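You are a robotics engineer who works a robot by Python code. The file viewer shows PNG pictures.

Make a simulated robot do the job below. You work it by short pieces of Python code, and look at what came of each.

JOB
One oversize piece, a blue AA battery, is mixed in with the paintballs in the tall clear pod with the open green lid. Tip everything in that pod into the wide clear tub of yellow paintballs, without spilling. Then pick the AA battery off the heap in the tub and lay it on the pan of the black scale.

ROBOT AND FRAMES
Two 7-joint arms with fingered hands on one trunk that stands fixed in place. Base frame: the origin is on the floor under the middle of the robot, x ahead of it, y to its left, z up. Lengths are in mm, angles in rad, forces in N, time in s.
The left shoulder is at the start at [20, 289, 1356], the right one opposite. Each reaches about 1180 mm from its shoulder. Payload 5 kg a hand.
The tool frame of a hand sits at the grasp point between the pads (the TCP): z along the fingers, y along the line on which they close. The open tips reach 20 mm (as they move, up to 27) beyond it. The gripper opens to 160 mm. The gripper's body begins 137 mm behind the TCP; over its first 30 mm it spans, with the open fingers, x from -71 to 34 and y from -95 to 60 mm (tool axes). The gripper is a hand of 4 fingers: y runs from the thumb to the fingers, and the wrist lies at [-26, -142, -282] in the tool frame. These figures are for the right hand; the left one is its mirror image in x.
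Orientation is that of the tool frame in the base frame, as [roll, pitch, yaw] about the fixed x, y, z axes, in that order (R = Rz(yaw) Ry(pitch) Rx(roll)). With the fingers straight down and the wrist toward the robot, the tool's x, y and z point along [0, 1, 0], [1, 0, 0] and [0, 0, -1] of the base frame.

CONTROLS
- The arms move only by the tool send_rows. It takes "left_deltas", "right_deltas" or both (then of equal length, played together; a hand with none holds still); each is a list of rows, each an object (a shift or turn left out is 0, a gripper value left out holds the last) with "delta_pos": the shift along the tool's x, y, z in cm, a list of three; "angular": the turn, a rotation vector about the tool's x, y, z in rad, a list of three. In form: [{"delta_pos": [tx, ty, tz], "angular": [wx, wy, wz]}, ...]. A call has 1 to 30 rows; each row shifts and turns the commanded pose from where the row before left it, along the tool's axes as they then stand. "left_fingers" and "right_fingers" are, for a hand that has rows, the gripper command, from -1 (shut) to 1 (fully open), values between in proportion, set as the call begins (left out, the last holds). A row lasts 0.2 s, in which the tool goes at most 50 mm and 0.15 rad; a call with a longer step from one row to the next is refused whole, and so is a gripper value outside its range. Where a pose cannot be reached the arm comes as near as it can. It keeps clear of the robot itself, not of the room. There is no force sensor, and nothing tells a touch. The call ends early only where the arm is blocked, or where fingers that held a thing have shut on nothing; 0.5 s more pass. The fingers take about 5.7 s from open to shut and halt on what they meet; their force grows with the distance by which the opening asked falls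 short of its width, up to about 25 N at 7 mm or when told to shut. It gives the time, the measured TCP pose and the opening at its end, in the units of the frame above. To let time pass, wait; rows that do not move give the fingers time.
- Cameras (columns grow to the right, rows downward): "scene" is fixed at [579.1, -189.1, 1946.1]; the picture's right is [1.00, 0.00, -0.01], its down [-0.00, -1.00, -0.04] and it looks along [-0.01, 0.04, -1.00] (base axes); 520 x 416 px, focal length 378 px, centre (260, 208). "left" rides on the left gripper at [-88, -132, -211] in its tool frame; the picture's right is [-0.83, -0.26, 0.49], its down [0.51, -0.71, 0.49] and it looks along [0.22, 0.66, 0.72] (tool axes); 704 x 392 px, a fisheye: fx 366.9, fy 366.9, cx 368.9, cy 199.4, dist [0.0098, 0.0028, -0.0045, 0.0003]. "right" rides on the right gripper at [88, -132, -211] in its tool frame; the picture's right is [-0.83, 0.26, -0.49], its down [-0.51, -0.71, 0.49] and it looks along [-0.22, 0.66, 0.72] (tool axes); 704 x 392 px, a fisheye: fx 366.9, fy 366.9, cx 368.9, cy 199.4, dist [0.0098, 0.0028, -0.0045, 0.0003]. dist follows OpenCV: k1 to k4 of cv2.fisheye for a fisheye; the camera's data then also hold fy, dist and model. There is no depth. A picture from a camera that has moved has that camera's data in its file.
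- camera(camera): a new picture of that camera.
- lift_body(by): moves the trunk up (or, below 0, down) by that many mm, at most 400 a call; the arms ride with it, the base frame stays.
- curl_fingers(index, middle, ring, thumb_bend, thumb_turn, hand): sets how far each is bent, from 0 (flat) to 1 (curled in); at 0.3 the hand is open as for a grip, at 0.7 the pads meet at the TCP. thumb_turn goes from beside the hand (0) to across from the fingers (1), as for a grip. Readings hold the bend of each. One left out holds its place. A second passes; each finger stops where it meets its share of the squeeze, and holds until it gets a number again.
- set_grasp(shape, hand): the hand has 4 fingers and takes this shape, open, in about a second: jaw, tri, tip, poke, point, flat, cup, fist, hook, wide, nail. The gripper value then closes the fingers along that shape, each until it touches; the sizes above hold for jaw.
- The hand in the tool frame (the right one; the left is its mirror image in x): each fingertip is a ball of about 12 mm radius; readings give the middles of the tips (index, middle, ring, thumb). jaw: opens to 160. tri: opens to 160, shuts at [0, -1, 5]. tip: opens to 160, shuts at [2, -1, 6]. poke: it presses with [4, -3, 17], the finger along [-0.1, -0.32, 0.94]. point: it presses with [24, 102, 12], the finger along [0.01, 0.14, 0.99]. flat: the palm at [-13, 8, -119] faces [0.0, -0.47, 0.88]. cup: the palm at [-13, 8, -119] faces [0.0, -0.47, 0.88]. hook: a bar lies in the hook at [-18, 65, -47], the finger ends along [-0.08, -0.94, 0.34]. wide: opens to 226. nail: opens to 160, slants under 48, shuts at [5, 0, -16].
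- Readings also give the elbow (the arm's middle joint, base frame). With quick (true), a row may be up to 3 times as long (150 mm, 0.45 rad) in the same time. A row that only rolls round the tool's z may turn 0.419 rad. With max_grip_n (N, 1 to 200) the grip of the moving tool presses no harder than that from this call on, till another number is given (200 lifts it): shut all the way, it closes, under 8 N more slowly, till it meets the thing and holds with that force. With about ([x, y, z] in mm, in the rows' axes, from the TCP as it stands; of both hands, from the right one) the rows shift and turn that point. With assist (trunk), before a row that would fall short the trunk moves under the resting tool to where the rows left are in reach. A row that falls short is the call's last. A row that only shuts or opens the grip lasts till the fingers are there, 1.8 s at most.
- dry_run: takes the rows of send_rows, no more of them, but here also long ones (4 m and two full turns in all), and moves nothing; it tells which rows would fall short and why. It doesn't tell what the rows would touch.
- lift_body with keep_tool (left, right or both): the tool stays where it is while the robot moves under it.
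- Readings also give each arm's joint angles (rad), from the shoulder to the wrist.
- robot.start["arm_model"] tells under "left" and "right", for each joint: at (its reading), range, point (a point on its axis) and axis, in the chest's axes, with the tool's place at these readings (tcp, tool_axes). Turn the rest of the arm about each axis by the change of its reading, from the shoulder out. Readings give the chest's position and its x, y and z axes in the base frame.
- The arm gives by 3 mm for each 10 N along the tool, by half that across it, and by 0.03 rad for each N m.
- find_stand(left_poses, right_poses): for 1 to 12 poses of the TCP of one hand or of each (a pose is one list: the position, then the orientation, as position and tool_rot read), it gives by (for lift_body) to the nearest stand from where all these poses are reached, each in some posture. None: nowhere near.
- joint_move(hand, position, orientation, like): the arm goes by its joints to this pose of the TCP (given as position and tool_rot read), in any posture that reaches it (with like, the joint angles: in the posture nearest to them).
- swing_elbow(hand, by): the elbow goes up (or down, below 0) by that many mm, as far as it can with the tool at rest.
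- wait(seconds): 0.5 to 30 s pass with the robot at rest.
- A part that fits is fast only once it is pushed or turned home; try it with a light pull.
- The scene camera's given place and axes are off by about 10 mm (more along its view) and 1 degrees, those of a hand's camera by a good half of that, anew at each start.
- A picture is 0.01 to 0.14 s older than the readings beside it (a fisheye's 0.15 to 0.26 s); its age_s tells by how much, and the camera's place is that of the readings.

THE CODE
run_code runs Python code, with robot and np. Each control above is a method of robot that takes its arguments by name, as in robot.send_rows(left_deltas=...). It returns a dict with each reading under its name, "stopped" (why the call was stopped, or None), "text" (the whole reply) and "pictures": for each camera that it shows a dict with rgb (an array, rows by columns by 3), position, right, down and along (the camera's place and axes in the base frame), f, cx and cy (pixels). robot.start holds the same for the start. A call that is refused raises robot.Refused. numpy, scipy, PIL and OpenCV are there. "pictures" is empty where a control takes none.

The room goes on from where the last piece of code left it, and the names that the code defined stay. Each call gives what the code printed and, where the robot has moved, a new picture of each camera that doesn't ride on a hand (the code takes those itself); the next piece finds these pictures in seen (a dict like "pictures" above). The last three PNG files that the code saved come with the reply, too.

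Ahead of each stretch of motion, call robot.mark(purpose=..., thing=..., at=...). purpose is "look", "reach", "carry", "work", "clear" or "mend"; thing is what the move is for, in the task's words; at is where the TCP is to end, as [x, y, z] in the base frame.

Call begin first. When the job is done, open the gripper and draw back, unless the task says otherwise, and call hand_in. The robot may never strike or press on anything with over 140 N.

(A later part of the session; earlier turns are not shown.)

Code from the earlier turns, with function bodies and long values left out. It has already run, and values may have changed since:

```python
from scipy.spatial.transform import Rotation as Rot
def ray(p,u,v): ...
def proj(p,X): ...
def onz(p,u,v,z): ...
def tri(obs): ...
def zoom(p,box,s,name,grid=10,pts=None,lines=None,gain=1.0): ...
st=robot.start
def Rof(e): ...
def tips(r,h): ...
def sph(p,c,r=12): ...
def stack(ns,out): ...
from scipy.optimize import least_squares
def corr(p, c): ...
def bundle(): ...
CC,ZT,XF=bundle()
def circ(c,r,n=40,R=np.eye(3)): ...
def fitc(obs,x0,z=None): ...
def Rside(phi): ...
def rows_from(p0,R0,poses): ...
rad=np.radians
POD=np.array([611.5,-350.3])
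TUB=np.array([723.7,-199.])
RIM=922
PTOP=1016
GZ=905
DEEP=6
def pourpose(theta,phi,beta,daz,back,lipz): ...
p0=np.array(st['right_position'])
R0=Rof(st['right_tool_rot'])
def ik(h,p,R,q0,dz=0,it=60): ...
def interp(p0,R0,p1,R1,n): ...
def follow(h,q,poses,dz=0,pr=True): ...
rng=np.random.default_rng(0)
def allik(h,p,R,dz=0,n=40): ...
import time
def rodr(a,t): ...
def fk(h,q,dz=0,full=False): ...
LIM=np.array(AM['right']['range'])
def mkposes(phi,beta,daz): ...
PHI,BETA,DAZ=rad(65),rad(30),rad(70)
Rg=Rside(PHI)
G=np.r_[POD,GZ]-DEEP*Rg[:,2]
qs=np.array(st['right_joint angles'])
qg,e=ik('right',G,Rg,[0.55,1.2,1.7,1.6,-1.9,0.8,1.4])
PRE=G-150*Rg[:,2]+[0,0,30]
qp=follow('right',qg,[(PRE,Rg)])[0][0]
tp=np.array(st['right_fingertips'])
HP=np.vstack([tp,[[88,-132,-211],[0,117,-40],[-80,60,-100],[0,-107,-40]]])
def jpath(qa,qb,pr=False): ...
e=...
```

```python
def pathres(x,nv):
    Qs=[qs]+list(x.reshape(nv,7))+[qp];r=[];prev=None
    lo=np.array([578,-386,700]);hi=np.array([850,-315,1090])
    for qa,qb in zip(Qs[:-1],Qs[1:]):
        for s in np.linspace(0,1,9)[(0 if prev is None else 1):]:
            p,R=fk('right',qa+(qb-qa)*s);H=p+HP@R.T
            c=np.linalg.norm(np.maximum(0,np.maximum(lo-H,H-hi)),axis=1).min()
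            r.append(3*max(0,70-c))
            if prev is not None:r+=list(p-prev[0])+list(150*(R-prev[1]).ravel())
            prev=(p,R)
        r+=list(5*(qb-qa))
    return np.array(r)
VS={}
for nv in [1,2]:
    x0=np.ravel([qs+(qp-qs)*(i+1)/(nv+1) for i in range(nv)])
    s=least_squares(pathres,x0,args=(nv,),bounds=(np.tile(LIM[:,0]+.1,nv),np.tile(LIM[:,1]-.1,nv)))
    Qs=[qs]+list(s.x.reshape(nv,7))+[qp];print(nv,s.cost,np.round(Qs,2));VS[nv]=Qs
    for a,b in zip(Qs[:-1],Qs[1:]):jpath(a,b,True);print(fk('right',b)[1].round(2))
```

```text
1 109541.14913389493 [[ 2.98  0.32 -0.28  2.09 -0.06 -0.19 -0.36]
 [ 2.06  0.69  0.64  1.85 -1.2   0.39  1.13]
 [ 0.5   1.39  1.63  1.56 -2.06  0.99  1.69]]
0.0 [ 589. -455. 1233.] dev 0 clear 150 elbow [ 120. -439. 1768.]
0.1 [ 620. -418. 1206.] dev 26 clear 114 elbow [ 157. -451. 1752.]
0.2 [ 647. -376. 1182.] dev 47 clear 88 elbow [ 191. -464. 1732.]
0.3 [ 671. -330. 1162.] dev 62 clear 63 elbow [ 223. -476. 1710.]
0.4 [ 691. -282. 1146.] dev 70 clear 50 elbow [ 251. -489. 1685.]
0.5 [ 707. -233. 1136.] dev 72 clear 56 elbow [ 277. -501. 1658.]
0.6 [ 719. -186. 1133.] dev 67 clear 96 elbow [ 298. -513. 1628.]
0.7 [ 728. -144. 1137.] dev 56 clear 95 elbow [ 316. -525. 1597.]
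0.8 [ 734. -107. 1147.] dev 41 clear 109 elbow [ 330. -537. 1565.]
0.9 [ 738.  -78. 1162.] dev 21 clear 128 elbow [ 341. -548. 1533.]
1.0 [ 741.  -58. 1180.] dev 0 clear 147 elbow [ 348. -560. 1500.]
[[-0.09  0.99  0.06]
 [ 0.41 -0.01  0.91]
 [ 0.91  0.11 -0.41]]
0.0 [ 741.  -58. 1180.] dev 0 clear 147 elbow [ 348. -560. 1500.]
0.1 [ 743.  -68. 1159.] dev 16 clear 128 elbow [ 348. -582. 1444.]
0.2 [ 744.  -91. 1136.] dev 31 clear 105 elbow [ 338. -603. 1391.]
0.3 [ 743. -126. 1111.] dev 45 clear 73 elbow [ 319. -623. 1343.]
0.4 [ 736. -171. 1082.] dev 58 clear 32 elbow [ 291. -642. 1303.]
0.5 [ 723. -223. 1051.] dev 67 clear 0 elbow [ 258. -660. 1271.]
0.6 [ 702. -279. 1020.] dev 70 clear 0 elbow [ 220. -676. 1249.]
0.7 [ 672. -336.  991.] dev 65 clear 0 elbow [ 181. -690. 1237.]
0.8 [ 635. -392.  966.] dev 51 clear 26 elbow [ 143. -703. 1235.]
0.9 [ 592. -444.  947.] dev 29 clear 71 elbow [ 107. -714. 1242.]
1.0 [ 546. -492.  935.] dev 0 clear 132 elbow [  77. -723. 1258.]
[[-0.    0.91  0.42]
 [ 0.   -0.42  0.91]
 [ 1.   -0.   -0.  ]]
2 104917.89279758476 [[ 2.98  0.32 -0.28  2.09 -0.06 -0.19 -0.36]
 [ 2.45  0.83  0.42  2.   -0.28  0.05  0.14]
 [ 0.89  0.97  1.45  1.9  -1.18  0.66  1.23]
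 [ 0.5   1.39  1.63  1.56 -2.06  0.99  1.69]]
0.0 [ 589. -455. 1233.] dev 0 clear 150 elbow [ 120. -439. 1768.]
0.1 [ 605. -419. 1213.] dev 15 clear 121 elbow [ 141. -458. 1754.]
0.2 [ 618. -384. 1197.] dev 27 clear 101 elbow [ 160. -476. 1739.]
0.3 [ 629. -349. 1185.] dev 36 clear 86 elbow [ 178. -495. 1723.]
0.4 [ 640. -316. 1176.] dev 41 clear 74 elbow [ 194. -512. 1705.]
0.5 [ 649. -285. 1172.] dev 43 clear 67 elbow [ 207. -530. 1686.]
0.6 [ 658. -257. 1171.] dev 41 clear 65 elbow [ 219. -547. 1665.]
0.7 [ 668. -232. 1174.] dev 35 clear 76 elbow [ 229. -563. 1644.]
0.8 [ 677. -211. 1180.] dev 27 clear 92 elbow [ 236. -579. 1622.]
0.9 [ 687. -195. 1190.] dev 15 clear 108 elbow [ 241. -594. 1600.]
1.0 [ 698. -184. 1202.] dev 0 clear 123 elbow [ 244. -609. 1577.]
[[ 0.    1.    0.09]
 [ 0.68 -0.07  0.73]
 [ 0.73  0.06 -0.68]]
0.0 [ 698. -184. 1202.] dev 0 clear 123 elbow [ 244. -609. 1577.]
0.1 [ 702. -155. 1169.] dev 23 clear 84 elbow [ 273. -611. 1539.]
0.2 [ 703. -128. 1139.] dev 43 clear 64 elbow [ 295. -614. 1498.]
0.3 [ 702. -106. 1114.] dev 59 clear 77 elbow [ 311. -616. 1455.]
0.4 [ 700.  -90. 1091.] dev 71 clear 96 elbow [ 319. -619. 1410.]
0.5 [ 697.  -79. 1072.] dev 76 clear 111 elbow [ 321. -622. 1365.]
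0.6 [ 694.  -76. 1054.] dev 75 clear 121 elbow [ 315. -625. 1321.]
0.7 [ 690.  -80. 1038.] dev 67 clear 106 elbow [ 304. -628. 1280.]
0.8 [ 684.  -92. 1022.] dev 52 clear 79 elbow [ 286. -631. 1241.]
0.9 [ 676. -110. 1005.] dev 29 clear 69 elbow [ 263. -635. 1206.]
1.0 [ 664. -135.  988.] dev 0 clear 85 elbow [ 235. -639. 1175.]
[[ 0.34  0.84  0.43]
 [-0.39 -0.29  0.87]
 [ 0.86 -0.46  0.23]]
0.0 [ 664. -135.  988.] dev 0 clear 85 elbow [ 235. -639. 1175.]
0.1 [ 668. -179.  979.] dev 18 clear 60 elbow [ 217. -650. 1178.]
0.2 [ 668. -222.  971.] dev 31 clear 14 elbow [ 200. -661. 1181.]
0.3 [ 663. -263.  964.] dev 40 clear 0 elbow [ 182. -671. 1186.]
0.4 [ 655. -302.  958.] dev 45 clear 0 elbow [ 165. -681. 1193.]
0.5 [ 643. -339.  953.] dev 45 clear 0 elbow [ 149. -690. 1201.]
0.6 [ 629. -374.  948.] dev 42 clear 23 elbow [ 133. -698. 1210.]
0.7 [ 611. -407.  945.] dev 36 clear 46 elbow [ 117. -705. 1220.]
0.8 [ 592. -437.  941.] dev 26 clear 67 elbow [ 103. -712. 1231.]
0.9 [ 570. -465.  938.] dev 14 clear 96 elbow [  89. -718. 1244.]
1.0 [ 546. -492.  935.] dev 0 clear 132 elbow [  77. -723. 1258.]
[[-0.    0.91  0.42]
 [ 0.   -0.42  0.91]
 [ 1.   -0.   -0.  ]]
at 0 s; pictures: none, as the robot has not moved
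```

```python
def pathres(x,nv):
    Qs=[qs]+list(x.reshape(nv,7))+[qp];r=[];prev=None
    for qa,qb in zip(Qs[:-1],Qs[1:]):
        for s in np.linspace(0,1,7)[(0 if prev is None else 1):]:
            p,R=fk('right',qa+(qb-qa)*s);H=p+HP@R.T
            c=np.maximum(-386-H[:,1],H[:,2]-1090).min()
            r.append(3*max(0,60-c))
            if prev is not None:r+=list(p-prev[0])+list(100*(R-prev[1]).ravel())
            prev=(p,R)
        r+=list(5*(qb-qa))
    return np.array(r)
t0=time.time()
for nv in [1,2]:
    best=None
    for k in range(5):
        x0=np.ravel([np.clip(qs+(qp-qs)*(i+1)/(nv+1)+np.array([0,0.6,0,0,0,0,0])+rng.normal(0,0.3,7)*(k>0),LIM[:,0]+.11,LIM[:,1]-.11) for i in range(nv)])
        s=least_squares(pathres,x0,args=(nv,),bounds=(np.tile(LIM[:,0]+.1,nv),np.tile(LIM[:,1]-.1,nv)),max_nfev=60)
        if best is None or s.cost<best.cost:best=s
    Qs=[qs]+list(best.x.reshape(nv,7))+[qp];print(nv,best.cost,np.round(Qs,2));VS[nv]=Qs
    for a,b in zip(Qs[:-1],Qs[1:]):jpath(a,b,True);print(fk('right',b)[1].round(2))
print(time.time()-t0)
```

```text
1 9130.482185165147 [[ 2.98  0.32 -0.28  2.09 -0.06 -0.19 -0.36]
 [ 2.76  1.64 -0.03  1.91 -2.24  0.01  1.32]
 [ 0.5   1.39  1.63  1.56 -2.06  0.99  1.69]]
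0.0 [ 589. -455. 1233.] dev 0 clear 150 elbow [ 120. -439. 1768.]
0.1 [ 598. -459. 1210.] dev 2 clear 132 elbow [ 125. -492. 1743.]
0.2 [ 609. -462. 1188.] dev 5 clear 117 elbow [ 128. -542. 1711.]
0.3 [ 620. -463. 1167.] dev 8 clear 104 elbow [ 128. -588. 1674.]
0.4 [ 630. -464. 1147.] dev 12 clear 95 elbow [ 124. -628. 1631.]
0.5 [ 640. -465. 1128.] dev 15 clear 82 elbow [ 118. -663. 1584.]
0.6 [ 649. -466. 1110.] dev 17 clear 73 elbow [ 109. -692. 1534.]
0.7 [ 655. -467. 1092.] dev 18 clear 69 elbow [  96. -714. 1480.]
0.8 [ 658. -469. 1074.] dev 15 clear 65 elbow [  80. -728. 1426.]
0.9 [ 659. -471. 1056.] dev 9 clear 62 elbow [  62. -736. 1370.]
1.0 [ 656. -474. 1035.] dev 0 clear 59 elbow [  41. -735. 1315.]
[[ 0.01  0.91  0.41]
 [ 0.71 -0.29  0.64]
 [ 0.71  0.28 -0.65]]
0.0 [ 656. -474. 1035.] dev 0 clear 59 elbow [  41. -735. 1315.]
0.1 [ 648. -487. 1027.] dev 11 clear 71 elbow [  40. -736. 1326.]
0.2 [ 642. -494. 1020.] dev 18 clear 78 elbow [  44. -737. 1334.]
0.3 [ 636. -496. 1013.] dev 19 clear 82 elbow [  52. -736. 1339.]
0.4 [ 629. -494. 1005.] dev 16 clear 82 elbow [  61. -736. 1340.]
0.5 [ 622. -490.  995.] dev 12 clear 80 elbow [  72. -734. 1336.]
0.6 [ 613. -484.  985.] dev 9 clear 80 elbow [  81. -733. 1327.]
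0.7 [ 602. -479.  974.] dev 10 clear 84 elbow [  87. -731. 1313.]
0.8 [ 587. -478.  961.] dev 12 clear 93 elbow [  89. -728. 1296.]
0.9 [ 569. -482.  948.] dev 9 clear 109 elbow [  86. -726. 1277.]
1.0 [ 546. -492.  935.] dev 0 clear 132 elbow [  77. -723. 1258.]
[[-0.    0.91  0.42]
 [ 0.   -0.42  0.91]
 [ 1.   -0.   -0.  ]]
2 5766.561772846697 [[ 2.98  0.32 -0.28  2.09 -0.06 -0.19 -0.36]
 [ 2.87  0.99 -0.21  2.04 -1.87 -0.07  1.34]
 [ 2.73  1.56 -0.29  1.8  -2.11  0.49  1.45]
 [ 0.5   1.39  1.63  1.56 -2.06  0.99  1.69]]
0.0 [ 589. -455. 1233.] dev 0 clear 150 elbow [ 120. -439. 1768.]
0.1 [ 591. -462. 1218.] dev 6 clear 140 elbow [ 123. -466. 1756.]
0.2 [ 594. -468. 1204.] dev 11 clear 132 elbow [ 125. -493. 1742.]
0.3 [ 597. -472. 1189.] dev 14 clear 126 elbow [ 127. -519. 1727.]
0.4 [ 602. -476. 1176.] dev 16 clear 120 elbow [ 128. -544. 1710.]
0.5 [ 607. -478. 1162.] dev 16 clear 115 elbow [ 128. -567. 1691.]
0.6 [ 612. -478. 1150.] dev 15 clear 110 elbow [ 128. -590. 1671.]
0.7 [ 616. -477. 1137.] dev 13 clear 102 elbow [ 127. -611. 1650.]
0.8 [ 621. -475. 1126.] dev 10 clear 92 elbow [ 125. -631. 1628.]
0.9 [ 624. -472. 1114.] dev 5 clear 83 elbow [ 122. -649. 1604.]
1.0 [ 627. -468. 1103.] dev 0 clear 75 elbow [ 118. -666. 1579.]
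[[ 0.14  0.98  0.16]
 [ 0.89 -0.19  0.42]
 [ 0.44  0.08 -0.9 ]]
0.0 [ 627. -468. 1103.] dev 0 clear 75 elbow [ 118. -666. 1579.]
0.1 [ 631. -467. 1095.] dev 6 clear 71 elbow [ 115. -680. 1556.]
0.2 [ 634. -467. 1087.] dev 11 clear 69 elbow [ 110. -692. 1533.]
0.3 [ 636. -468. 1078.] dev 15 clear 68 elbow [ 105. -702. 1509.]
0.4 [ 635. -470. 1069.] dev 17 clear 67 elbow [ 100. -712. 1485.]
0.5 [ 634. -472. 1060.] dev 18 clear 68 elbow [  93. -720. 1460.]
0.6 [ 631. -474. 1050.] dev 17 clear 69 elbow [  85. -726. 1435.]
0.7 [ 626. -476. 1040.] dev 15 clear 72 elbow [  77. -731. 1411.]
0.8 [ 619. -478. 1029.] dev 11 clear 75 elbow [  68. -734. 1386.]
0.9 [ 611. -480. 1018.] dev 6 clear 80 elbow [  58. -736. 1361.]
1.0 [ 602. -482. 1006.] dev 0 clear 85 elbow [  47. -737. 1337.]
[[-0.    0.92  0.4 ]
 [ 0.44 -0.36  0.82]
 [ 0.9   0.18 -0.4 ]]
0.0 [ 602. -482. 1006.] dev 0 clear 85 elbow [  47. -737. 1337.]
0.1 [ 599. -492. 1004.] dev 9 clear 94 elbow [  52. -736. 1342.]
0.2 [ 597. -496. 1002.] dev 13 clear 99 elbow [  59. -736. 1345.]
0.3 [ 595. -497.  998.] dev 13 clear 100 elbow [  67. -735. 1344.]
0.4 [ 593. -494.  993.] dev 10 clear 100 elbow [  76. -734. 1340.]
0.5 [ 591. -490.  986.] dev 6 clear 99 elbow [  84. -733. 1332.]
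0.6 [ 586. -485.  978.] dev 5 clear 99 elbow [  90. -731. 1321.]
0.7 [ 580. -481.  969.] dev 9 clear 101 elbow [  93. -729. 1307.]
0.8 [ 572. -480.  958.] dev 10 clear 107 elbow [  93. -727. 1291.]
0.9 [ 560. -483.  947.] dev 8 clear 117 elbow [  87. -725. 1274.]
1.0 [ 546. -492.  935.] dev 0 clear 132 elbow [  77. -723. 1258.]
[[-0.    0.91  0.42]
 [ 0.   -0.42  0.91]
 [ 1.   -0.   -0.  ]]
5.377248287200928
at 0 s; pictures: none, as the robot has not moved
```

```python
lo=LIM[:,0]+.1;hi=LIM[:,1]-.1;lo[5]=0.35
def pathres(x,nv):
    Qs=[qs]+list(x.reshape(nv,7))+[qp];r=[];prev=None
    for qa,qb in zip(Qs[:-1],Qs[1:]):
        for s in np.linspace(0,1,7)[(0 if prev is None else 1):]:
            p,R=fk('right',qa+(qb-qa)*s);H=p+HP@R.T
            c=np.maximum(-386-H[:,1],H[:,2]-1090).min()
            r.append(3*max(0,80-c))
            if prev is not None:r+=list(p-prev[0])+list(100*(R-prev[1]).ravel())
            prev=(p,R)
        r+=list(5*(qb-qa))
    return np.array(r)
s=least_squares(pathres,[2.73,1.56,-0.29,1.8,-2.11,0.49,1.45],args=(1,),bounds=(lo,hi));qv=s.x;print(qv)
jpath(qs,qv,True);jpath(qv,qp,True)
for k in range(6):
    q,e=ik('right',fk('right',qv)[0]+rng.normal(0,6,3),fk('right',qv)[1],qv+rng.normal(0,0.15,7));print(q.round(2),jpath(qs,q),jpath(q,qp))
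```

```text
[ 2.645  1.646 -0.05   1.847 -1.85   0.35   0.889]
0.0 [ 589. -455. 1233.] dev 0 clear 150 elbow [ 120. -439. 1768.]
0.1 [ 609. -463. 1210.] dev 12 clear 136 elbow [ 130. -492. 1741.]
0.2 [ 628. -468. 1188.] dev 23 clear 125 elbow [ 136. -543. 1708.]
0.3 [ 646. -473. 1167.] dev 34 clear 106 elbow [ 139. -589. 1669.]
0.4 [ 661. -476. 1148.] dev 42 clear 92 elbow [ 137. -629. 1625.]
0.5 [ 673. -479. 1129.] dev 48 clear 85 elbow [ 131. -664. 1576.]
0.6 [ 680. -482. 1112.] dev 50 clear 83 elbow [ 120. -693. 1524.]
0.7 [ 682. -486. 1095.] dev 46 clear 82 elbow [ 105. -715. 1471.]
0.8 [ 679. -491. 1078.] dev 37 clear 81 elbow [  85. -729. 1416.]
0.9 [ 668. -495. 1059.] dev 22 clear 80 elbow [  61. -736. 1362.]
1.0 [ 652. -499. 1039.] dev 0 clear 79 elbow [  34. -735. 1309.]
0.0 [ 652. -499. 1039.] dev 0 clear 79 elbow [  34. -735. 1309.]
0.1 [ 646. -517. 1034.] dev 19 clear 95 elbow [  34. -736. 1320.]
0.2 [ 640. -528. 1029.] dev 30 clear 104 elbow [  39. -737. 1330.]
0.3 [ 635. -531. 1024.] dev 34 clear 108 elbow [  47. -736. 1335.]
0.4 [ 629. -529. 1016.] dev 32 clear 106 elbow [  57. -736. 1336.]
0.5 [ 623. -523. 1007.] dev 26 clear 102 elbow [  68. -735. 1332.]
0.6 [ 614. -514.  995.] dev 18 clear 97 elbow [  77. -733. 1324.]
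0.7 [ 603. -504.  981.] dev 11 clear 96 elbow [  84. -731. 1311.]
0.8 [ 588. -496.  966.] dev 7 clear 100 elbow [  87. -728. 1295.]
0.9 [ 569. -491.  951.] dev 5 clear 112 elbow [  85. -726. 1277.]
1.0 [ 546. -492.  935.] dev 0 clear 132 elbow [  77. -723. 1258.]
[ 2.43  1.51  0.06  1.83 -1.72  0.49  0.85] (65, 66) (73, 18)
[ 2.63  1.63 -0.07  1.84 -1.84  0.39  0.88] (81, 54) (81, 31)
[ 2.47  1.39 -0.1   1.85 -1.6   0.63  0.82] (84, 63) (46, 44)
[ 2.37  1.45  0.06  1.82 -1.65  0.56  0.84] (63, 68) (59, 28)
[ 2.85  1.61 -0.29  1.84 -1.79  0.39  0.85] (77, 67) (77, 34)
[ 2.61  1.77  0.08  1.85 -2.13  0.23  1.08] (62, 56) (79, 54)
at 0 s; pictures: none, as the robot has not moved
```

```python
def eul(R):
    import warnings
    with warnings.catch_warnings():
        warnings.simplefilter('ignore');return Rot.from_matrix(R).as_euler('xyz').tolist()
print(np.abs(Rof(eul(Rg))-Rg).max())
robot.mark(purpose='reach',thing='tall clear pod with the open green lid',at=G.round().tolist())
pv,Rv=fk('right',qv)
r=robot.joint_move(hand='right',position=(pv+[4,-2,-4]).tolist(),orientation=eul(Rv),like=qv.tolist())
q=np.array(r['right_joint angles']);c=jpath(q,qp);print(r['stopped'],r['right_position'],q,c)
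if c[0]>40 and r['stopped'] is None:
    r=robot.joint_move(hand='right',position=PRE.tolist(),orientation=eul(Rg),like=qp.tolist())
print(r['text'])
def cam(c):
    p=robot.camera(camera=c)['pictures'][c];return p,corr(p,CC[['scene','right','left'].index(c)])
R1,R1c=cam('right')
def podlines():return [circ([*POD,PTOP],32),circ([*POD,ZT],31.3),circ([*TUB,RIM],75.5),circ([*TUB,ZT],66)]
zoom(R1c,(0,0,704,392),2,'a.png',grid=50,lines=podlines())
```

```text
4.440892098500626e-16
None [659.5, -501.7, 1030.4] [ 2.719  1.625 -0.14   1.841 -1.836  0.374  0.883] (80, 31)
clock: 14.9
left_position: [777.7, 111.2, 1196.5]
left_tool_rot: [-3.138, 0.0, 1.572]
left_width: 159.5
left_shape: jaw
left_bend: [0.3, 0.3, 0.3, 0.3, 0.97]
left_fingertips: [[-10.9, 91.3, 5.6], [18.3, 92.3, 5.8], [48.2, 92.9, -0.1], [-1.0, -92.6, 3.4]]
left_joint angles: [2.374, 0.281, 0.684, 1.646, 1.709, 0.726, -1.908]
left_elbow: [345.4, 392.6, 1650.8]
right_position: [545.0, -490.5, 936.1]
right_tool_rot: [0.199, -1.568, -2.209]
right_width: 159.8
right_shape: jaw
right_bend: [0.3, 0.3, 0.3, 0.3, 0.97]
right_fingertips: [[10.4, 90.3, 5.6], [-18.7, 91.6, 5.8], [-48.8, 93.3, -0.1], [-0.3, -92.6, 2.9]]
right_joint angles: [0.468, 1.403, 1.663, 1.588, -2.049, 0.997, 1.667]
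right_elbow: [73.3, -726.9, 1261.5]
trunk travel left (down, up): [-358.0, 332.0]
chest position: [8.3, -4.0, 1355.8]
chest axes: [[1.0, 0.0, -0.0062], [0.0, 1.0, 0.0033], [0.0062, -0.0033, 1.0]]
at 15 s; pictures: scene, a.png
```

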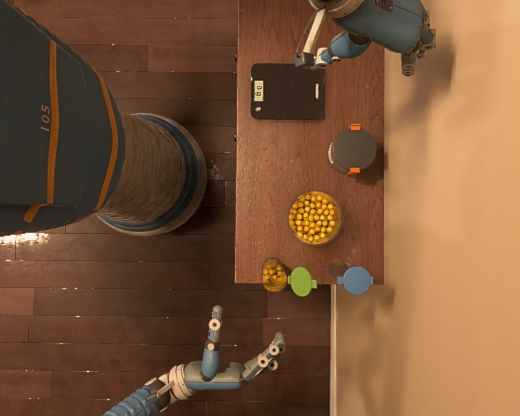

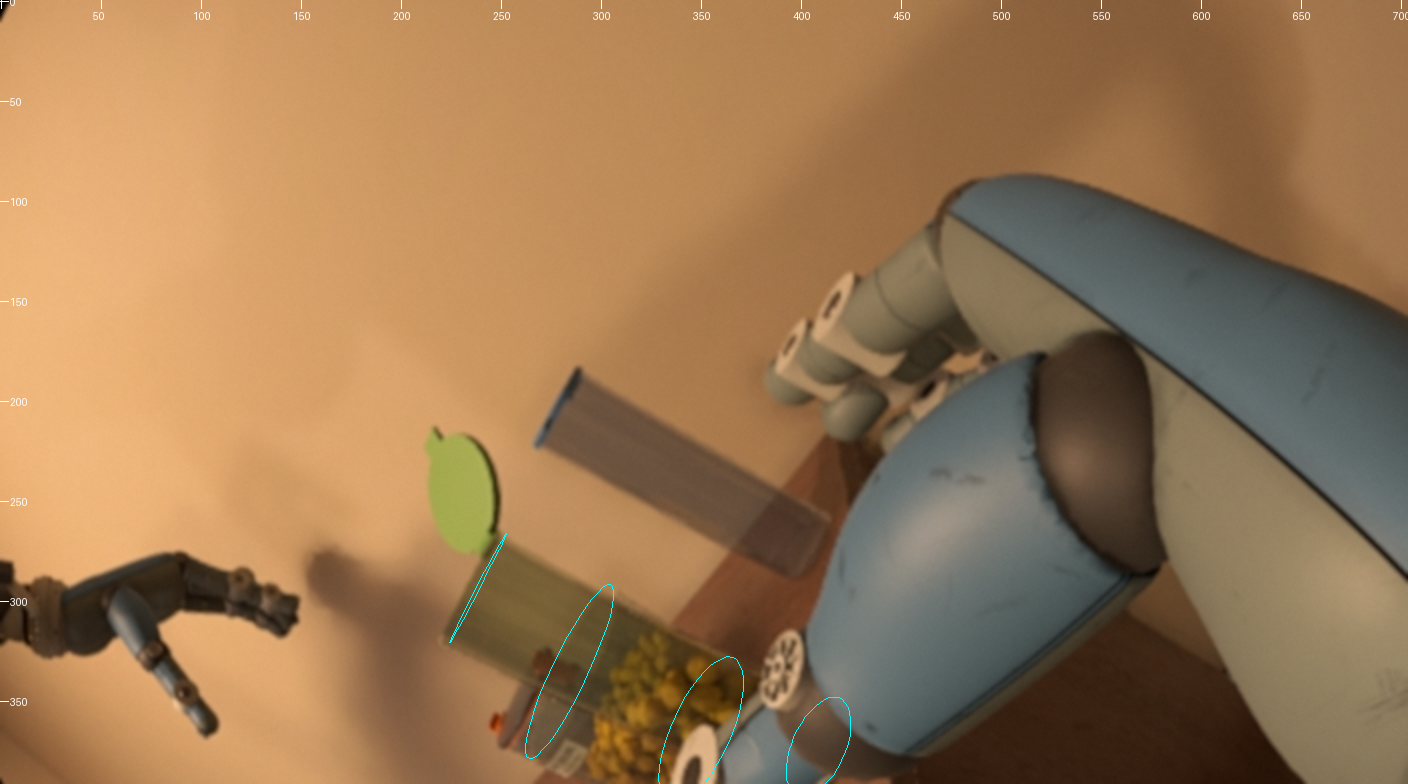

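```python
r1=r;S1=seen['scene']
def cylsides(p,c,z0,z1,r0,r1_=None):
    r1_=r1_ or r0
    d=np.array(c)-p['position'][:2];D=np.linalg.norm(d);d/=D;n=np.array([-d[1],d[0]]);o=[]
    for s in(-1,1):
        u=-d*r0/D+s*n*np.sqrt(1-(r0/D)**2)
        o.append(np.array([[*(c+u*(r0+(r1_-r0)*t)),z0+(z1-z0)*t] for t in np.linspace(0,1,10)]))
    return o
BP=np.array([810.7,-349.5])
zoom(R1c,(200,170,430,392),5,'a.png',gain=1.4,lines=podlines()+cylsides(R1c,POD,ZT,PTOP,32)+[circ([*BP,ZT],31.3),circ([*BP,1025],34)])
zoom(R1c,(200,170,430,392),5,'b.png',gain=1.4)
S1c=corr(S1,CC[0])
zoom(S1c,(150,250,330,416),6,'c.png',gain=1.3,lines=[sph(S1c,c) for c in tips(r1,'right')]+podlines())
poses=[(G,Rg),(G+[0,0,50],Rg)]+[pourpose(rad(t),PHI,BETA,DAZ,b,z) for t,b,z in [(30,90,1030),(60,48,960),(90,45,937),(115,42,932),(140,35,930),(155,30,930)]]
print(robot.dry_run(right_deltas=rows_from(PRE,Rg,poses))['text'])
```

```text
every row is in reach
right fingertips at the last pose, as now bent (base frame): [[776.0, -187.0, 1068.0], [773.0, -199.0, 1095.0], [765.0, -206.0, 1123.0], [637.0, -295.0, 1011.0]]
at 15 s; pictures: scene, a.png, b.png, c.png
```

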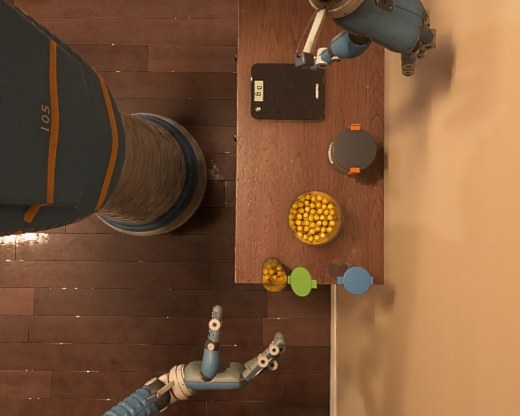

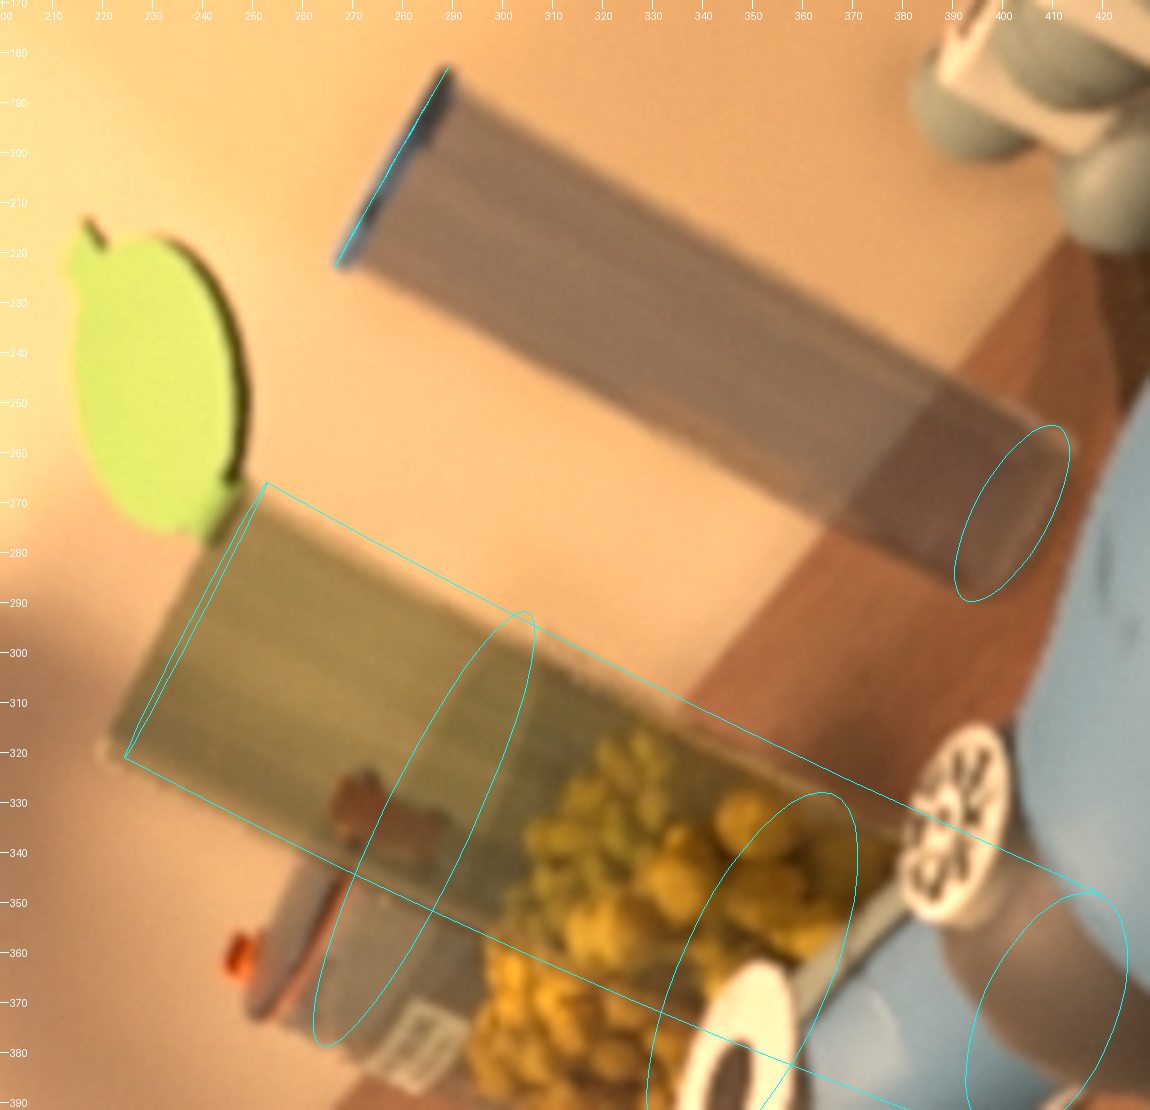

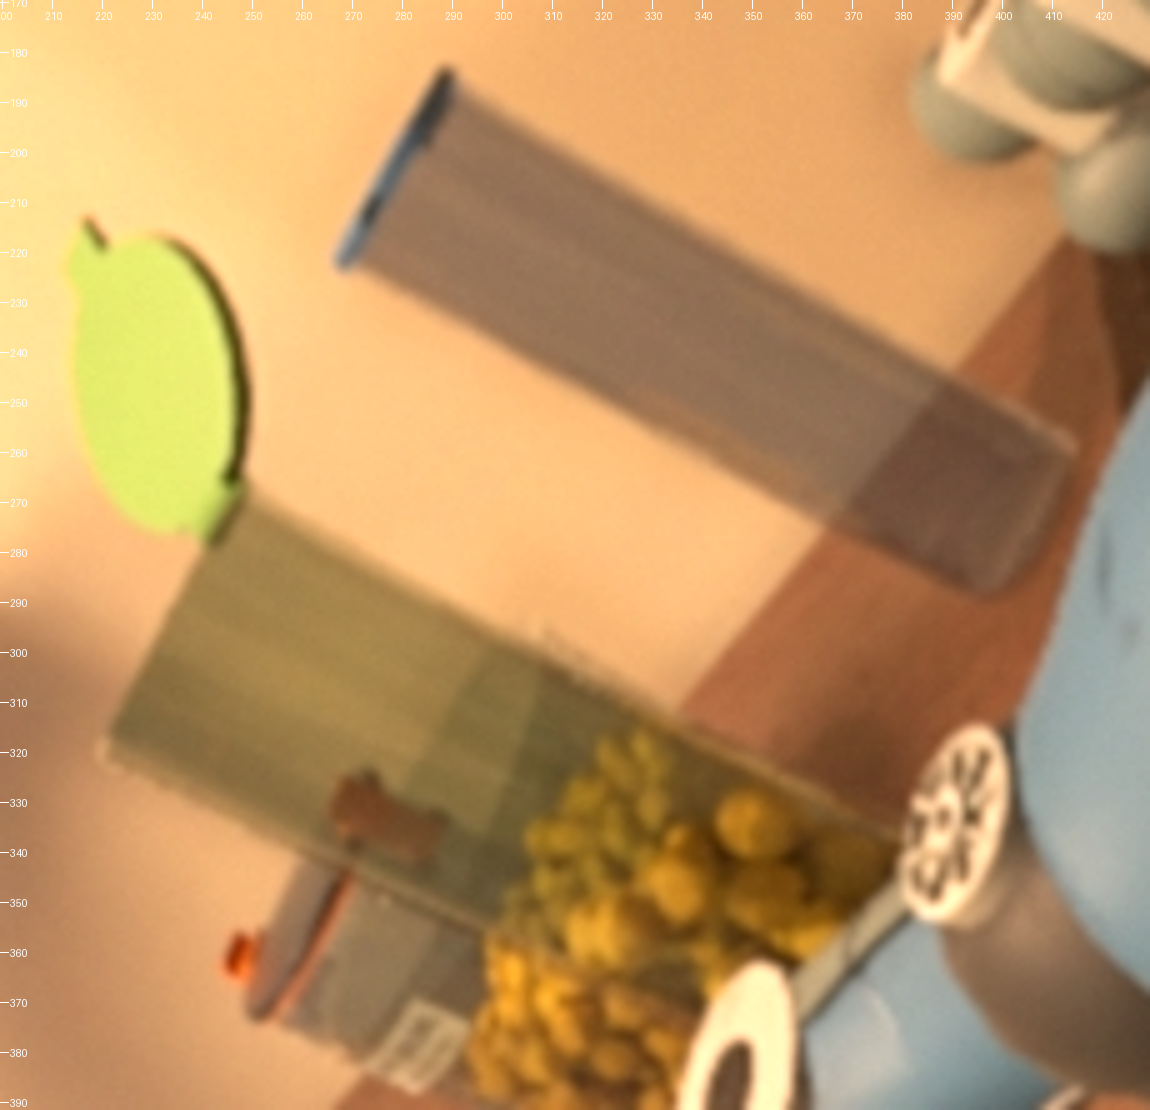

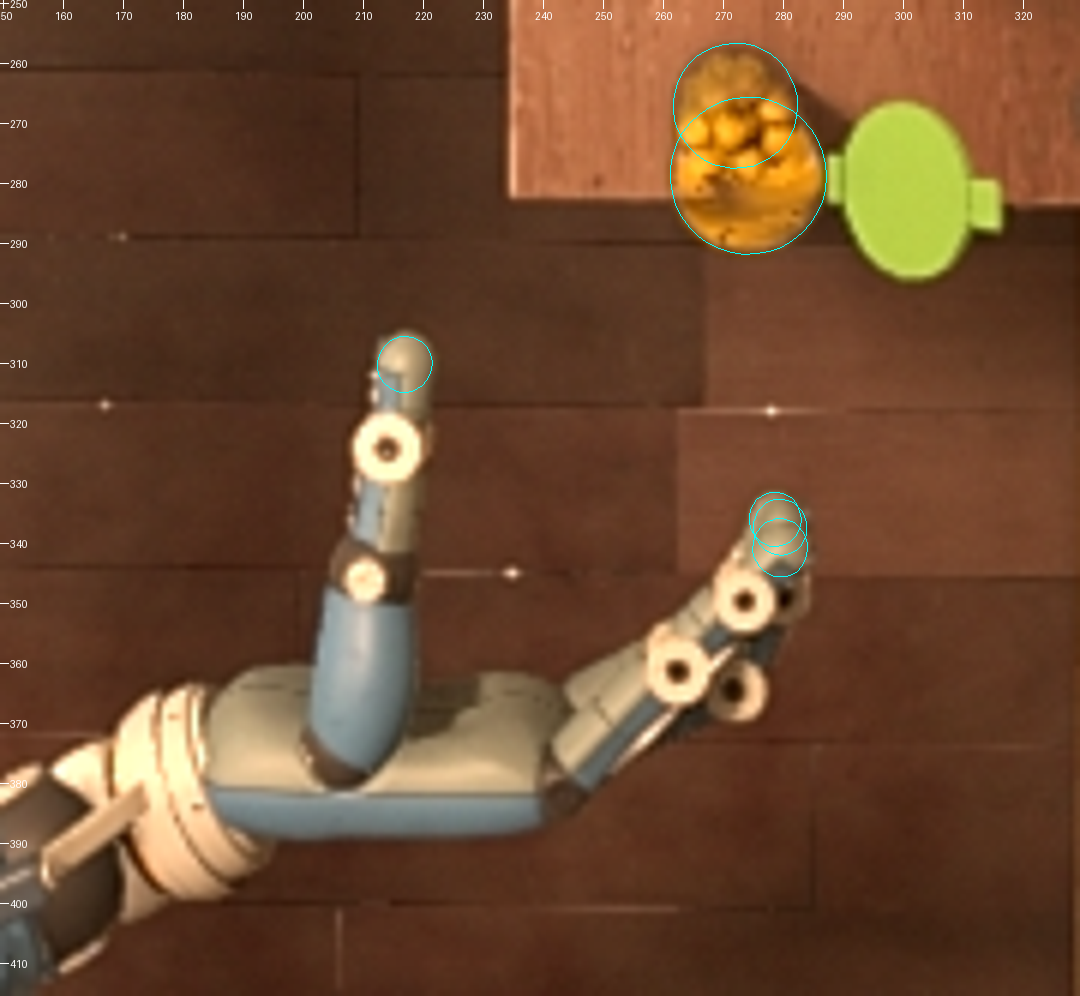

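```python
PTOP=1020.5;POD=np.array([611.0,-349.8]);PR=31.2;GZ=905
G=np.r_[POD,GZ]-DEEP*Rg[:,2]
CMD={'right':(PRE.copy(),Rg.copy()),'left':(np.array(r1['left_position']),Rof(r1['left_tool_rot']))}
def ease(n):
    t=np.arange(1,n+1)/n;return t*t*(3-2*t)
def line(h,p1,R1,n):
    p,R=CMD[h];rv=Rot.from_matrix(R.T@R1).as_rotvec()
    return [(p+(np.array(p1)-p)*s,R@Rot.from_rotvec(rv*s).as_matrix()) for s in ease(n)]
def send(h,poses,fingers=None,**kw):
    global last
    for i in range(0,len(poses),30):
        ch=poses[i:i+30];a={h+'_deltas':rows_from(*CMD[h],ch)}
        if fingers is not None and i==0:a[h+'_fingers']=fingers
        r=robot.send_rows(**a,**kw);CMD[h]=(np.array(ch[-1][0],float),ch[-1][1]);last=r
        ep=np.array(r[h+'_position'])-CMD[h][0];er=Rot.from_matrix(Rof(r[h+'_tool_rot'])@CMD[h][1].T).as_rotvec()
        print('t',r['clock'],'stopped',r['stopped'],'pos',r[h+'_position'],'err',ep.round(1),er.round(3),'w',r[h+'_width'],'q',r[h+'_joint angles'])
        if r['stopped']:print(r['text']);break
    return r
pa=CMD['right'][0]
ps=[]
for s in ease(9):
    p=pa+(G-pa)*s;p[2]=pa[2]+(G[2]-pa[2])*min(1,s*1.4);ps.append((p,Rg))
r=send('right',ps,fingers=0.3)
if r['stopped'] is None and np.linalg.norm(np.array(r['right_position'])-G)<4:
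    r=send('right',[CMD['right']]*2,fingers=-1,max_grip_n=22)
print(r['text'])
R2,R2c=cam('right');S2,S2c=cam('scene')
zoom(R2c,(0,0,704,392),2,'a.png',grid=50,lines=podlines()+cylsides(R2c,POD,ZT,PTOP,PR))
zoom(S2c,(200,220,340,350),7,'c.png',gain=1.3,lines=[sph(S2c,c) for c in tips(r,'right')]+podlines())
```

```text
t 17.0 stopped None pos [608.9, -354.7, 904.7] err [ 0.4  0.5 -0.3] [ 0.004 -0.003 -0.003] w 105.1 q [0.459, 1.199, 1.773, 1.651, -1.916, 0.799, 1.41]
t 19.6 stopped None pos [609.0, -354.6, 904.5] err [ 0.5  0.6 -0.5] [ 0.002 -0.002 -0.003] w 56.0 q [0.459, 1.199, 1.773, 1.651, -1.915, 0.799, 1.408]
clock: 19.6
left_position: [777.8, 111.2, 1196.4]
left_tool_rot: [-3.138, 0.0, 1.572]
left_width: 159.5
left_shape: jaw
left_bend: [0.3, 0.3, 0.3, 0.3, 0.97]
left_fingertips: [[-10.9, 91.3, 5.6], [18.3, 92.3, 5.8], [48.2, 92.9, -0.1], [-1.0, -92.6, 3.4]]
left_joint angles: [2.375, 0.281, 0.686, 1.646, 1.71, 0.728, -1.908]
left_elbow: [345.4, 392.6, 1650.8]
right_position: [609.0, -354.6, 904.5]
right_tool_rot: [0.199, -1.568, -2.209]
right_width: 56.0
right_shape: jaw
right_bend: [0.57, 0.57, 0.58, 0.56, 1.0]
right_fingertips: [[9.6, 38.3, 5.7], [-19.1, 38.1, 6.3], [-47.6, 38.5, -0.3], [1.2, -45.6, 4.9]]
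right_joint angles: [0.459, 1.199, 1.773, 1.651, -1.915, 0.799, 1.408]
right_elbow: [113.0, -692.8, 1184.1]
right joints allow a turn about the tool's z of: [0.698, -1.745]
trunk travel left (down, up): [-358.0, 332.0]
chest position: [9.6, -3.2, 1355.5]
chest axes: [[1.0, 0.0, -0.0067], [0.0, 1.0, 0.0026], [0.0067, -0.0026, 1.0]]
at 20 s; pictures: scene, a.png, c.png
```

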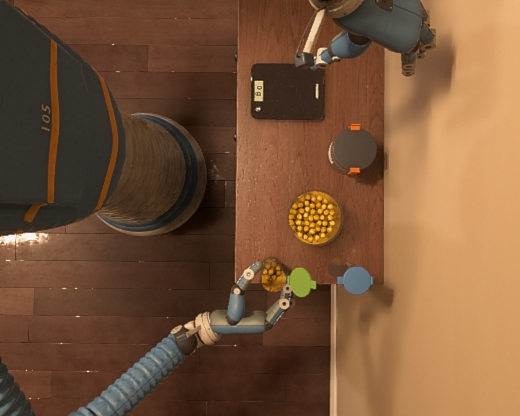

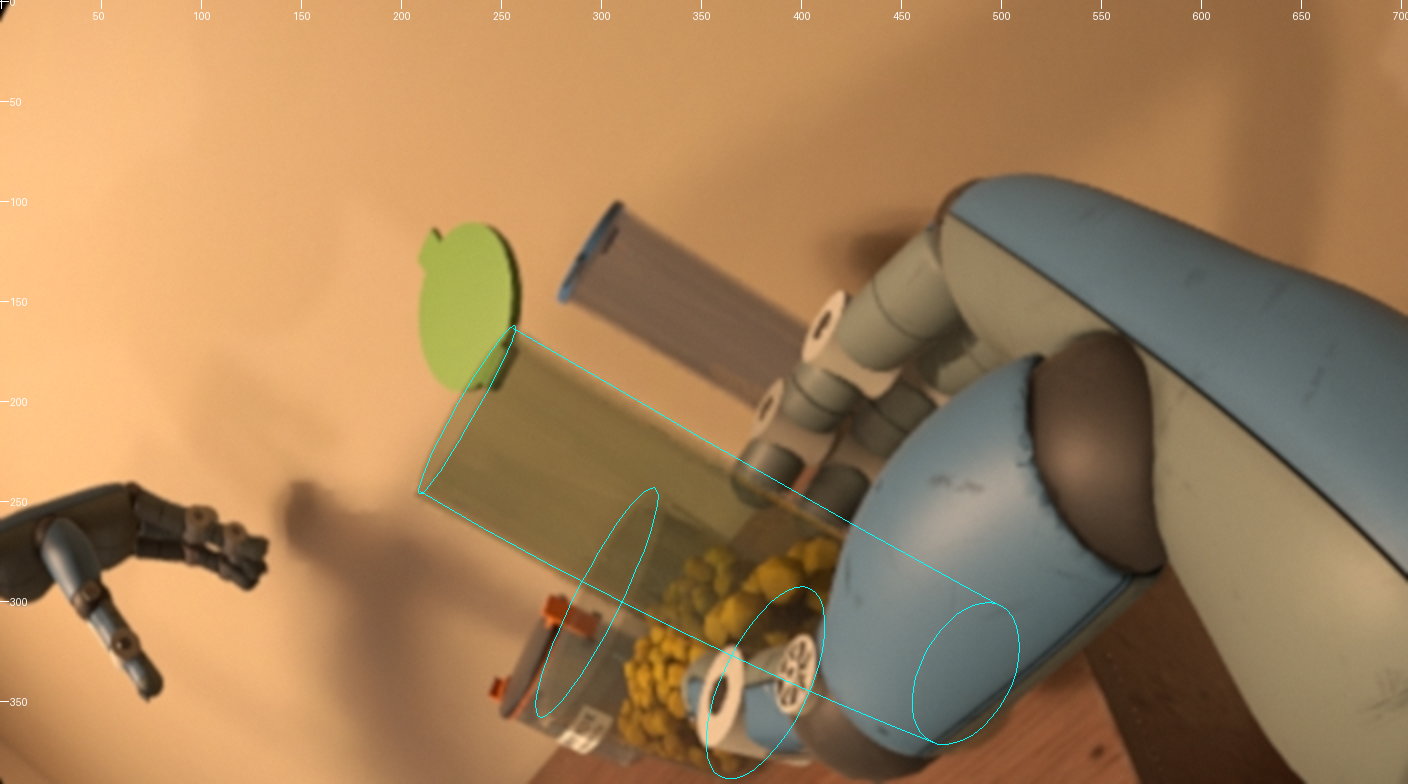

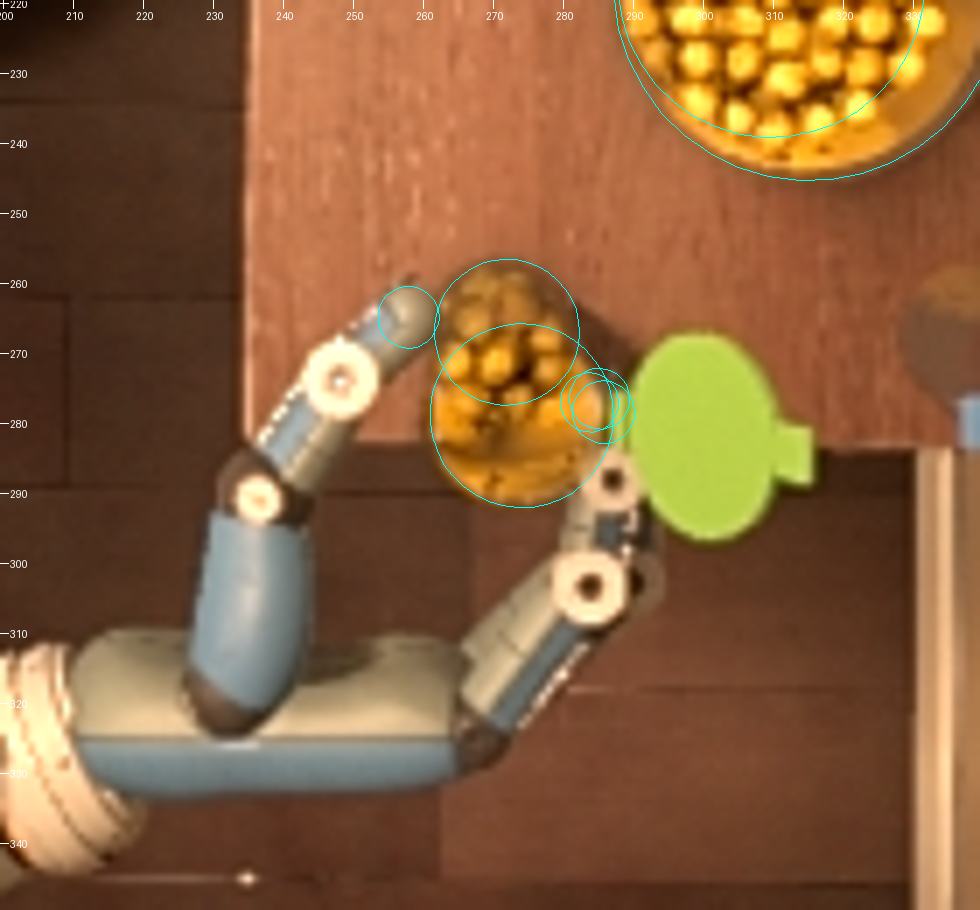

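```python
rg=r
PC=np.array([0,-3.4,5.0]);XT=116.;XB=-100.
def pourpose(theta,back,lipz,side=0):
    d=np.array([np.cos(DAZ),np.sin(DAZ),0]);ax=np.cross([0,0,1],d)
    R=Rot.from_rotvec(ax*theta).as_matrix()@Rside(DAZ-np.pi/2+BETA)
    lip_t=PC+[XT,-PR*np.cos(BETA),PR*np.sin(BETA)]
    return np.r_[TUB,lipz]-back*d+side*ax-R@lip_t,R
tt=np.linspace(0,2*np.pi,25)
def ring(x,r=PR):return PC+np.stack([0*tt+x,r*np.cos(tt),r*np.sin(tt)],1)
PODP=np.vstack([ring(x) for x in np.linspace(XB,XT,44)])
lr=np.array([0,np.sin(PHI),np.cos(PHI)]);lt=np.cross([1,0,0],lr);lu=(lr+[1,0,0])/2**.5
LIDC=PC+[XT+29,0,0]+61*lr
LIDP=np.vstack([LIDC+36*(np.cos(tt)[:,None]*lu+np.sin(tt)[:,None]*lt),LIDC+48*lu+10*lt,LIDC+48*lu-10*lt])
def dtub(X):
    r=np.linalg.norm(X[:,:2]-TUB,axis=1);z=np.clip(X[:,2],ZT,RIM);rw=65+(z-ZT)/(RIM-ZT)*9.5
    return (np.hypot(r-rw,X[:,2]-z)-1.5).min()
def dcyl(X,c,rr,top):
    return np.hypot(np.maximum(0,np.linalg.norm(X[:,:2]-c,axis=1)-rr),np.maximum(0,X[:,2]-top)).min()
HANDP=np.vstack([rg['right_fingertips'],[[5,-58,-28],[5,-72,-78],[10,55,-25],[-48,58,-30],[10,65,-62],[-48,72,-60],[-60,50,-110],[-60,0,-140],[88,-132,-211]]])
def clear(p,R):
    A=p+PODP@R.T;B=p+LIDP@R.T;H=p+HANDP@R.T
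    return dict(tab=round(A[:,2].min()-ZT),podtub=round(dtub(A)),lidtub=round(dtub(B)),handtub=round(dtub(H)-16),handtab=round(H[:,2].min()-20-ZT),blue=round(min(dcyl(np.vstack([A,B]),BP,48,1026),dcyl(H,BP,48,1026)-16)),can=round(dcyl(np.vstack([A,B]),[831,-10],66,925)))
TH=[65,75,90,105,120,135,150];BK=[44,43,42,40,36,28,20];LZ=[952,942,932,927,922,922,925]
from scipy.interpolate import PchipInterpolator as PI
def pp(t):return pourpose(rad(t),float(PI(TH,BK)(t)),float(PI(TH,LZ)(t)))
def sm(x):x=np.clip(x,0,1);return x*x*(3-2*x)
def carry(u,Gp=None):
    Gp=G if Gp is None else Gp
    pe,Re=pp(65)
    a=sm((u-0.1)/0.8);b=sm((u-0.2)/0.8)
    yaw=PHI+(DAZ-np.pi/2+BETA-PHI)*a
    R=Rside(yaw)@Rot.from_rotvec(-np.array([0,np.sin(BETA),np.cos(BETA)])*rad(65)*b).as_matrix()
    p=Gp+(pe-Gp)*sm((u-0.12)/0.88);p[2]=Gp[2]+38*sm(u/0.35)+(pe[2]-Gp[2]-38)*sm((u-0.35)/0.65)
    return p,R
for u in np.linspace(0,1,11):print(round(u,1),carry(u)[0].round(),clear(*carry(u)))
print(np.abs(carry(1)[1]-pp(65)[1]).max())
for t in range(65,151,10):print(t,pp(t)[0].round(),clear(*pp(t)))
print(robot.dry_run(right_deltas=rows_from(*CMD['right'],[carry(u) for u in np.linspace(.1,1,10)]+[pp(t) for t in range(70,151,10)]))['text'])
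```

```text
0.0 [ 608. -355.  905.] {'tab': 0, 'podtub': 83, 'lidtub': 129, 'handtub': 93, 'handtab': 20, 'blue': 84, 'can': 305}
0.1 [ 608. -355.  913.] {'tab': 8, 'podtub': 83, 'lidtub': 135, 'handtub': 93, 'handtab': 28, 'blue': 89, 'can': 308}
0.2 [ 610. -355.  928.] {'tab': 23, 'podtub': 82, 'lidtub': 149, 'handtub': 94, 'handtab': 43, 'blue': 99, 'can': 308}
0.3 [ 615. -355.  941.] {'tab': 35, 'podtub': 79, 'lidtub': 159, 'handtub': 96, 'handtab': 60, 'blue': 98, 'can': 305}
0.4 [ 622. -355.  943.] {'tab': 33, 'podtub': 75, 'lidtub': 155, 'handtub': 89, 'handtab': 72, 'blue': 94, 'can': 300}
0.5 [ 631. -354.  942.] {'tab': 31, 'podtub': 69, 'lidtub': 142, 'handtub': 74, 'handtab': 85, 'blue': 91, 'can': 287}
0.6 [ 641. -354.  941.] {'tab': 32, 'podtub': 59, 'lidtub': 125, 'handtub': 63, 'handtab': 94, 'blue': 78, 'can': 258}
0.7 [ 650. -353.  939.] {'tab': 37, 'podtub': 44, 'lidtub': 105, 'handtub': 57, 'handtab': 86, 'blue': 61, 'can': 229}
0.8 [ 658. -353.  938.] {'tab': 46, 'podtub': 29, 'lidtub': 86, 'handtub': 55, 'handtab': 79, 'blue': 50, 'can': 209}
0.9 [ 663. -353.  937.] {'tab': 53, 'podtub': 17, 'lidtub': 71, 'handtub': 56, 'handtab': 75, 'blue': 50, 'can': 199}
1.0 [ 665. -353.  936.] {'tab': 56, 'podtub': 13, 'lidtub': 65, 'handtub': 57, 'handtab': 74, 'blue': 52, 'can': 196}
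2.220446049250313e-16
65 [ 665. -353.  936.] {'tab': 56, 'podtub': 13, 'lidtub': 65, 'handtub': 57, 'handtab': 74, 'blue': 52, 'can': 196}
75 [ 665. -353.  947.] {'tab': 81, 'podtub': 10, 'lidtub': 55, 'handtub': 63, 'handtab': 83, 'blue': 54, 'can': 183}
85 [ 666. -350.  961.] {'tab': 111, 'podtub': 9, 'lidtub': 47, 'handtub': 66, 'handtab': 95, 'blue': 54, 'can': 168}
95 [ 669. -343.  977.] {'tab': 125, 'podtub': 10, 'lidtub': 39, 'handtub': 67, 'handtab': 110, 'blue': 52, 'can': 148}
105 [ 672. -332.  992.] {'tab': 122, 'podtub': 12, 'lidtub': 32, 'handtub': 67, 'handtab': 127, 'blue': 49, 'can': 129}
115 [ 678. -318. 1005.] {'tab': 118, 'podtub': 15, 'lidtub': 21, 'handtub': 66, 'handtab': 135, 'blue': 48, 'can': 109}
125 [ 684. -299. 1019.] {'tab': 117, 'podtub': 22, 'lidtub': 12, 'handtub': 67, 'handtab': 136, 'blue': 53, 'can': 89}
135 [ 692. -277. 1030.] {'tab': 117, 'podtub': 31, 'lidtub': 4, 'handtub': 70, 'handtab': 137, 'blue': 56, 'can': 73}
145 [ 701. -254. 1040.] {'tab': 119, 'podtub': 42, 'lidtub': -1, 'handtub': 77, 'handtab': 138, 'blue': 63, 'can': 63}
every row is in reach
right fingertips at the last pose, as now bent (base frame): [[738.0, -221.0, 1050.0], [734.0, -234.0, 1075.0], [724.0, -244.0, 1101.0], [675.0, -270.0, 1023.0]]
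at 25 s; pictures: scene
```

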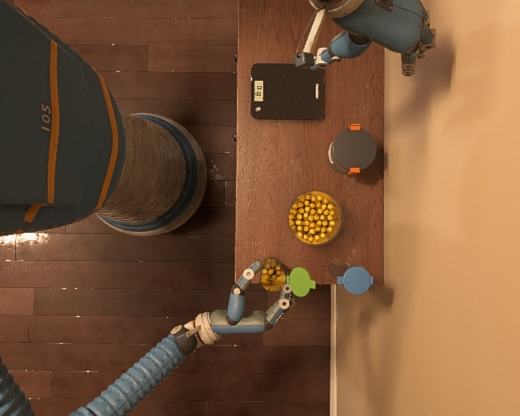

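```python
LZ=[954,944,933,928,927,934,946]
robot.mark(purpose='carry',thing='tall clear pod with the open green lid',at=pp(65)[0].round().tolist())
ps=[carry(u) for u in np.arange(1,23)/22]
print(max(np.linalg.norm(x['angular']) for x in rows_from(*CMD['right'],ps)))
r=send('right',ps)
def look(box=(130,60,530,392),s=3):
    global Rn,Rnc,Sn,Snc,Ln,Lnc
    Rn,Rnc=cam('right');Sn,Snc=cam('scene');Ln,Lnc=cam('left')
    p=np.array(last['right_position']);R=Rof(last['right_tool_rot'])
    ls=[p+ring(XT)@R.T,p+ring(XB)@R.T,p+LIDP[:25]@R.T,circ([*TUB,RIM],75.5)]
    zoom(Rnc,box,s,'a.png',grid=50,lines=ls,gain=1.3)
    zoom(Snc,(220,160,390,330),6,'b.png',gain=1.2,lines=ls)
    zoom(Lnc,(560,130,704,392),4,'c.png',gain=1.3,lines=ls)
    print(last['right_fingertips'])
look()
```

```text
0.12450569261210447
t 29.7 stopped None pos [664.6, -352.6, 938.7] err [-0.3  0.2  0.5] [ 0.002  0.003 -0.   ] w 53.4 q [0.424, 0.883, 1.89, 1.993, -1.012, 1.545, -0.869]
[[9.6, 37.1, 5.5], [-19.1, 38.1, 6.3], [-47.9, 36.6, -0.4], [0.2, -45.1, 4.9]]
at 31 s; pictures: scene, a.png, b.png, c.png
```

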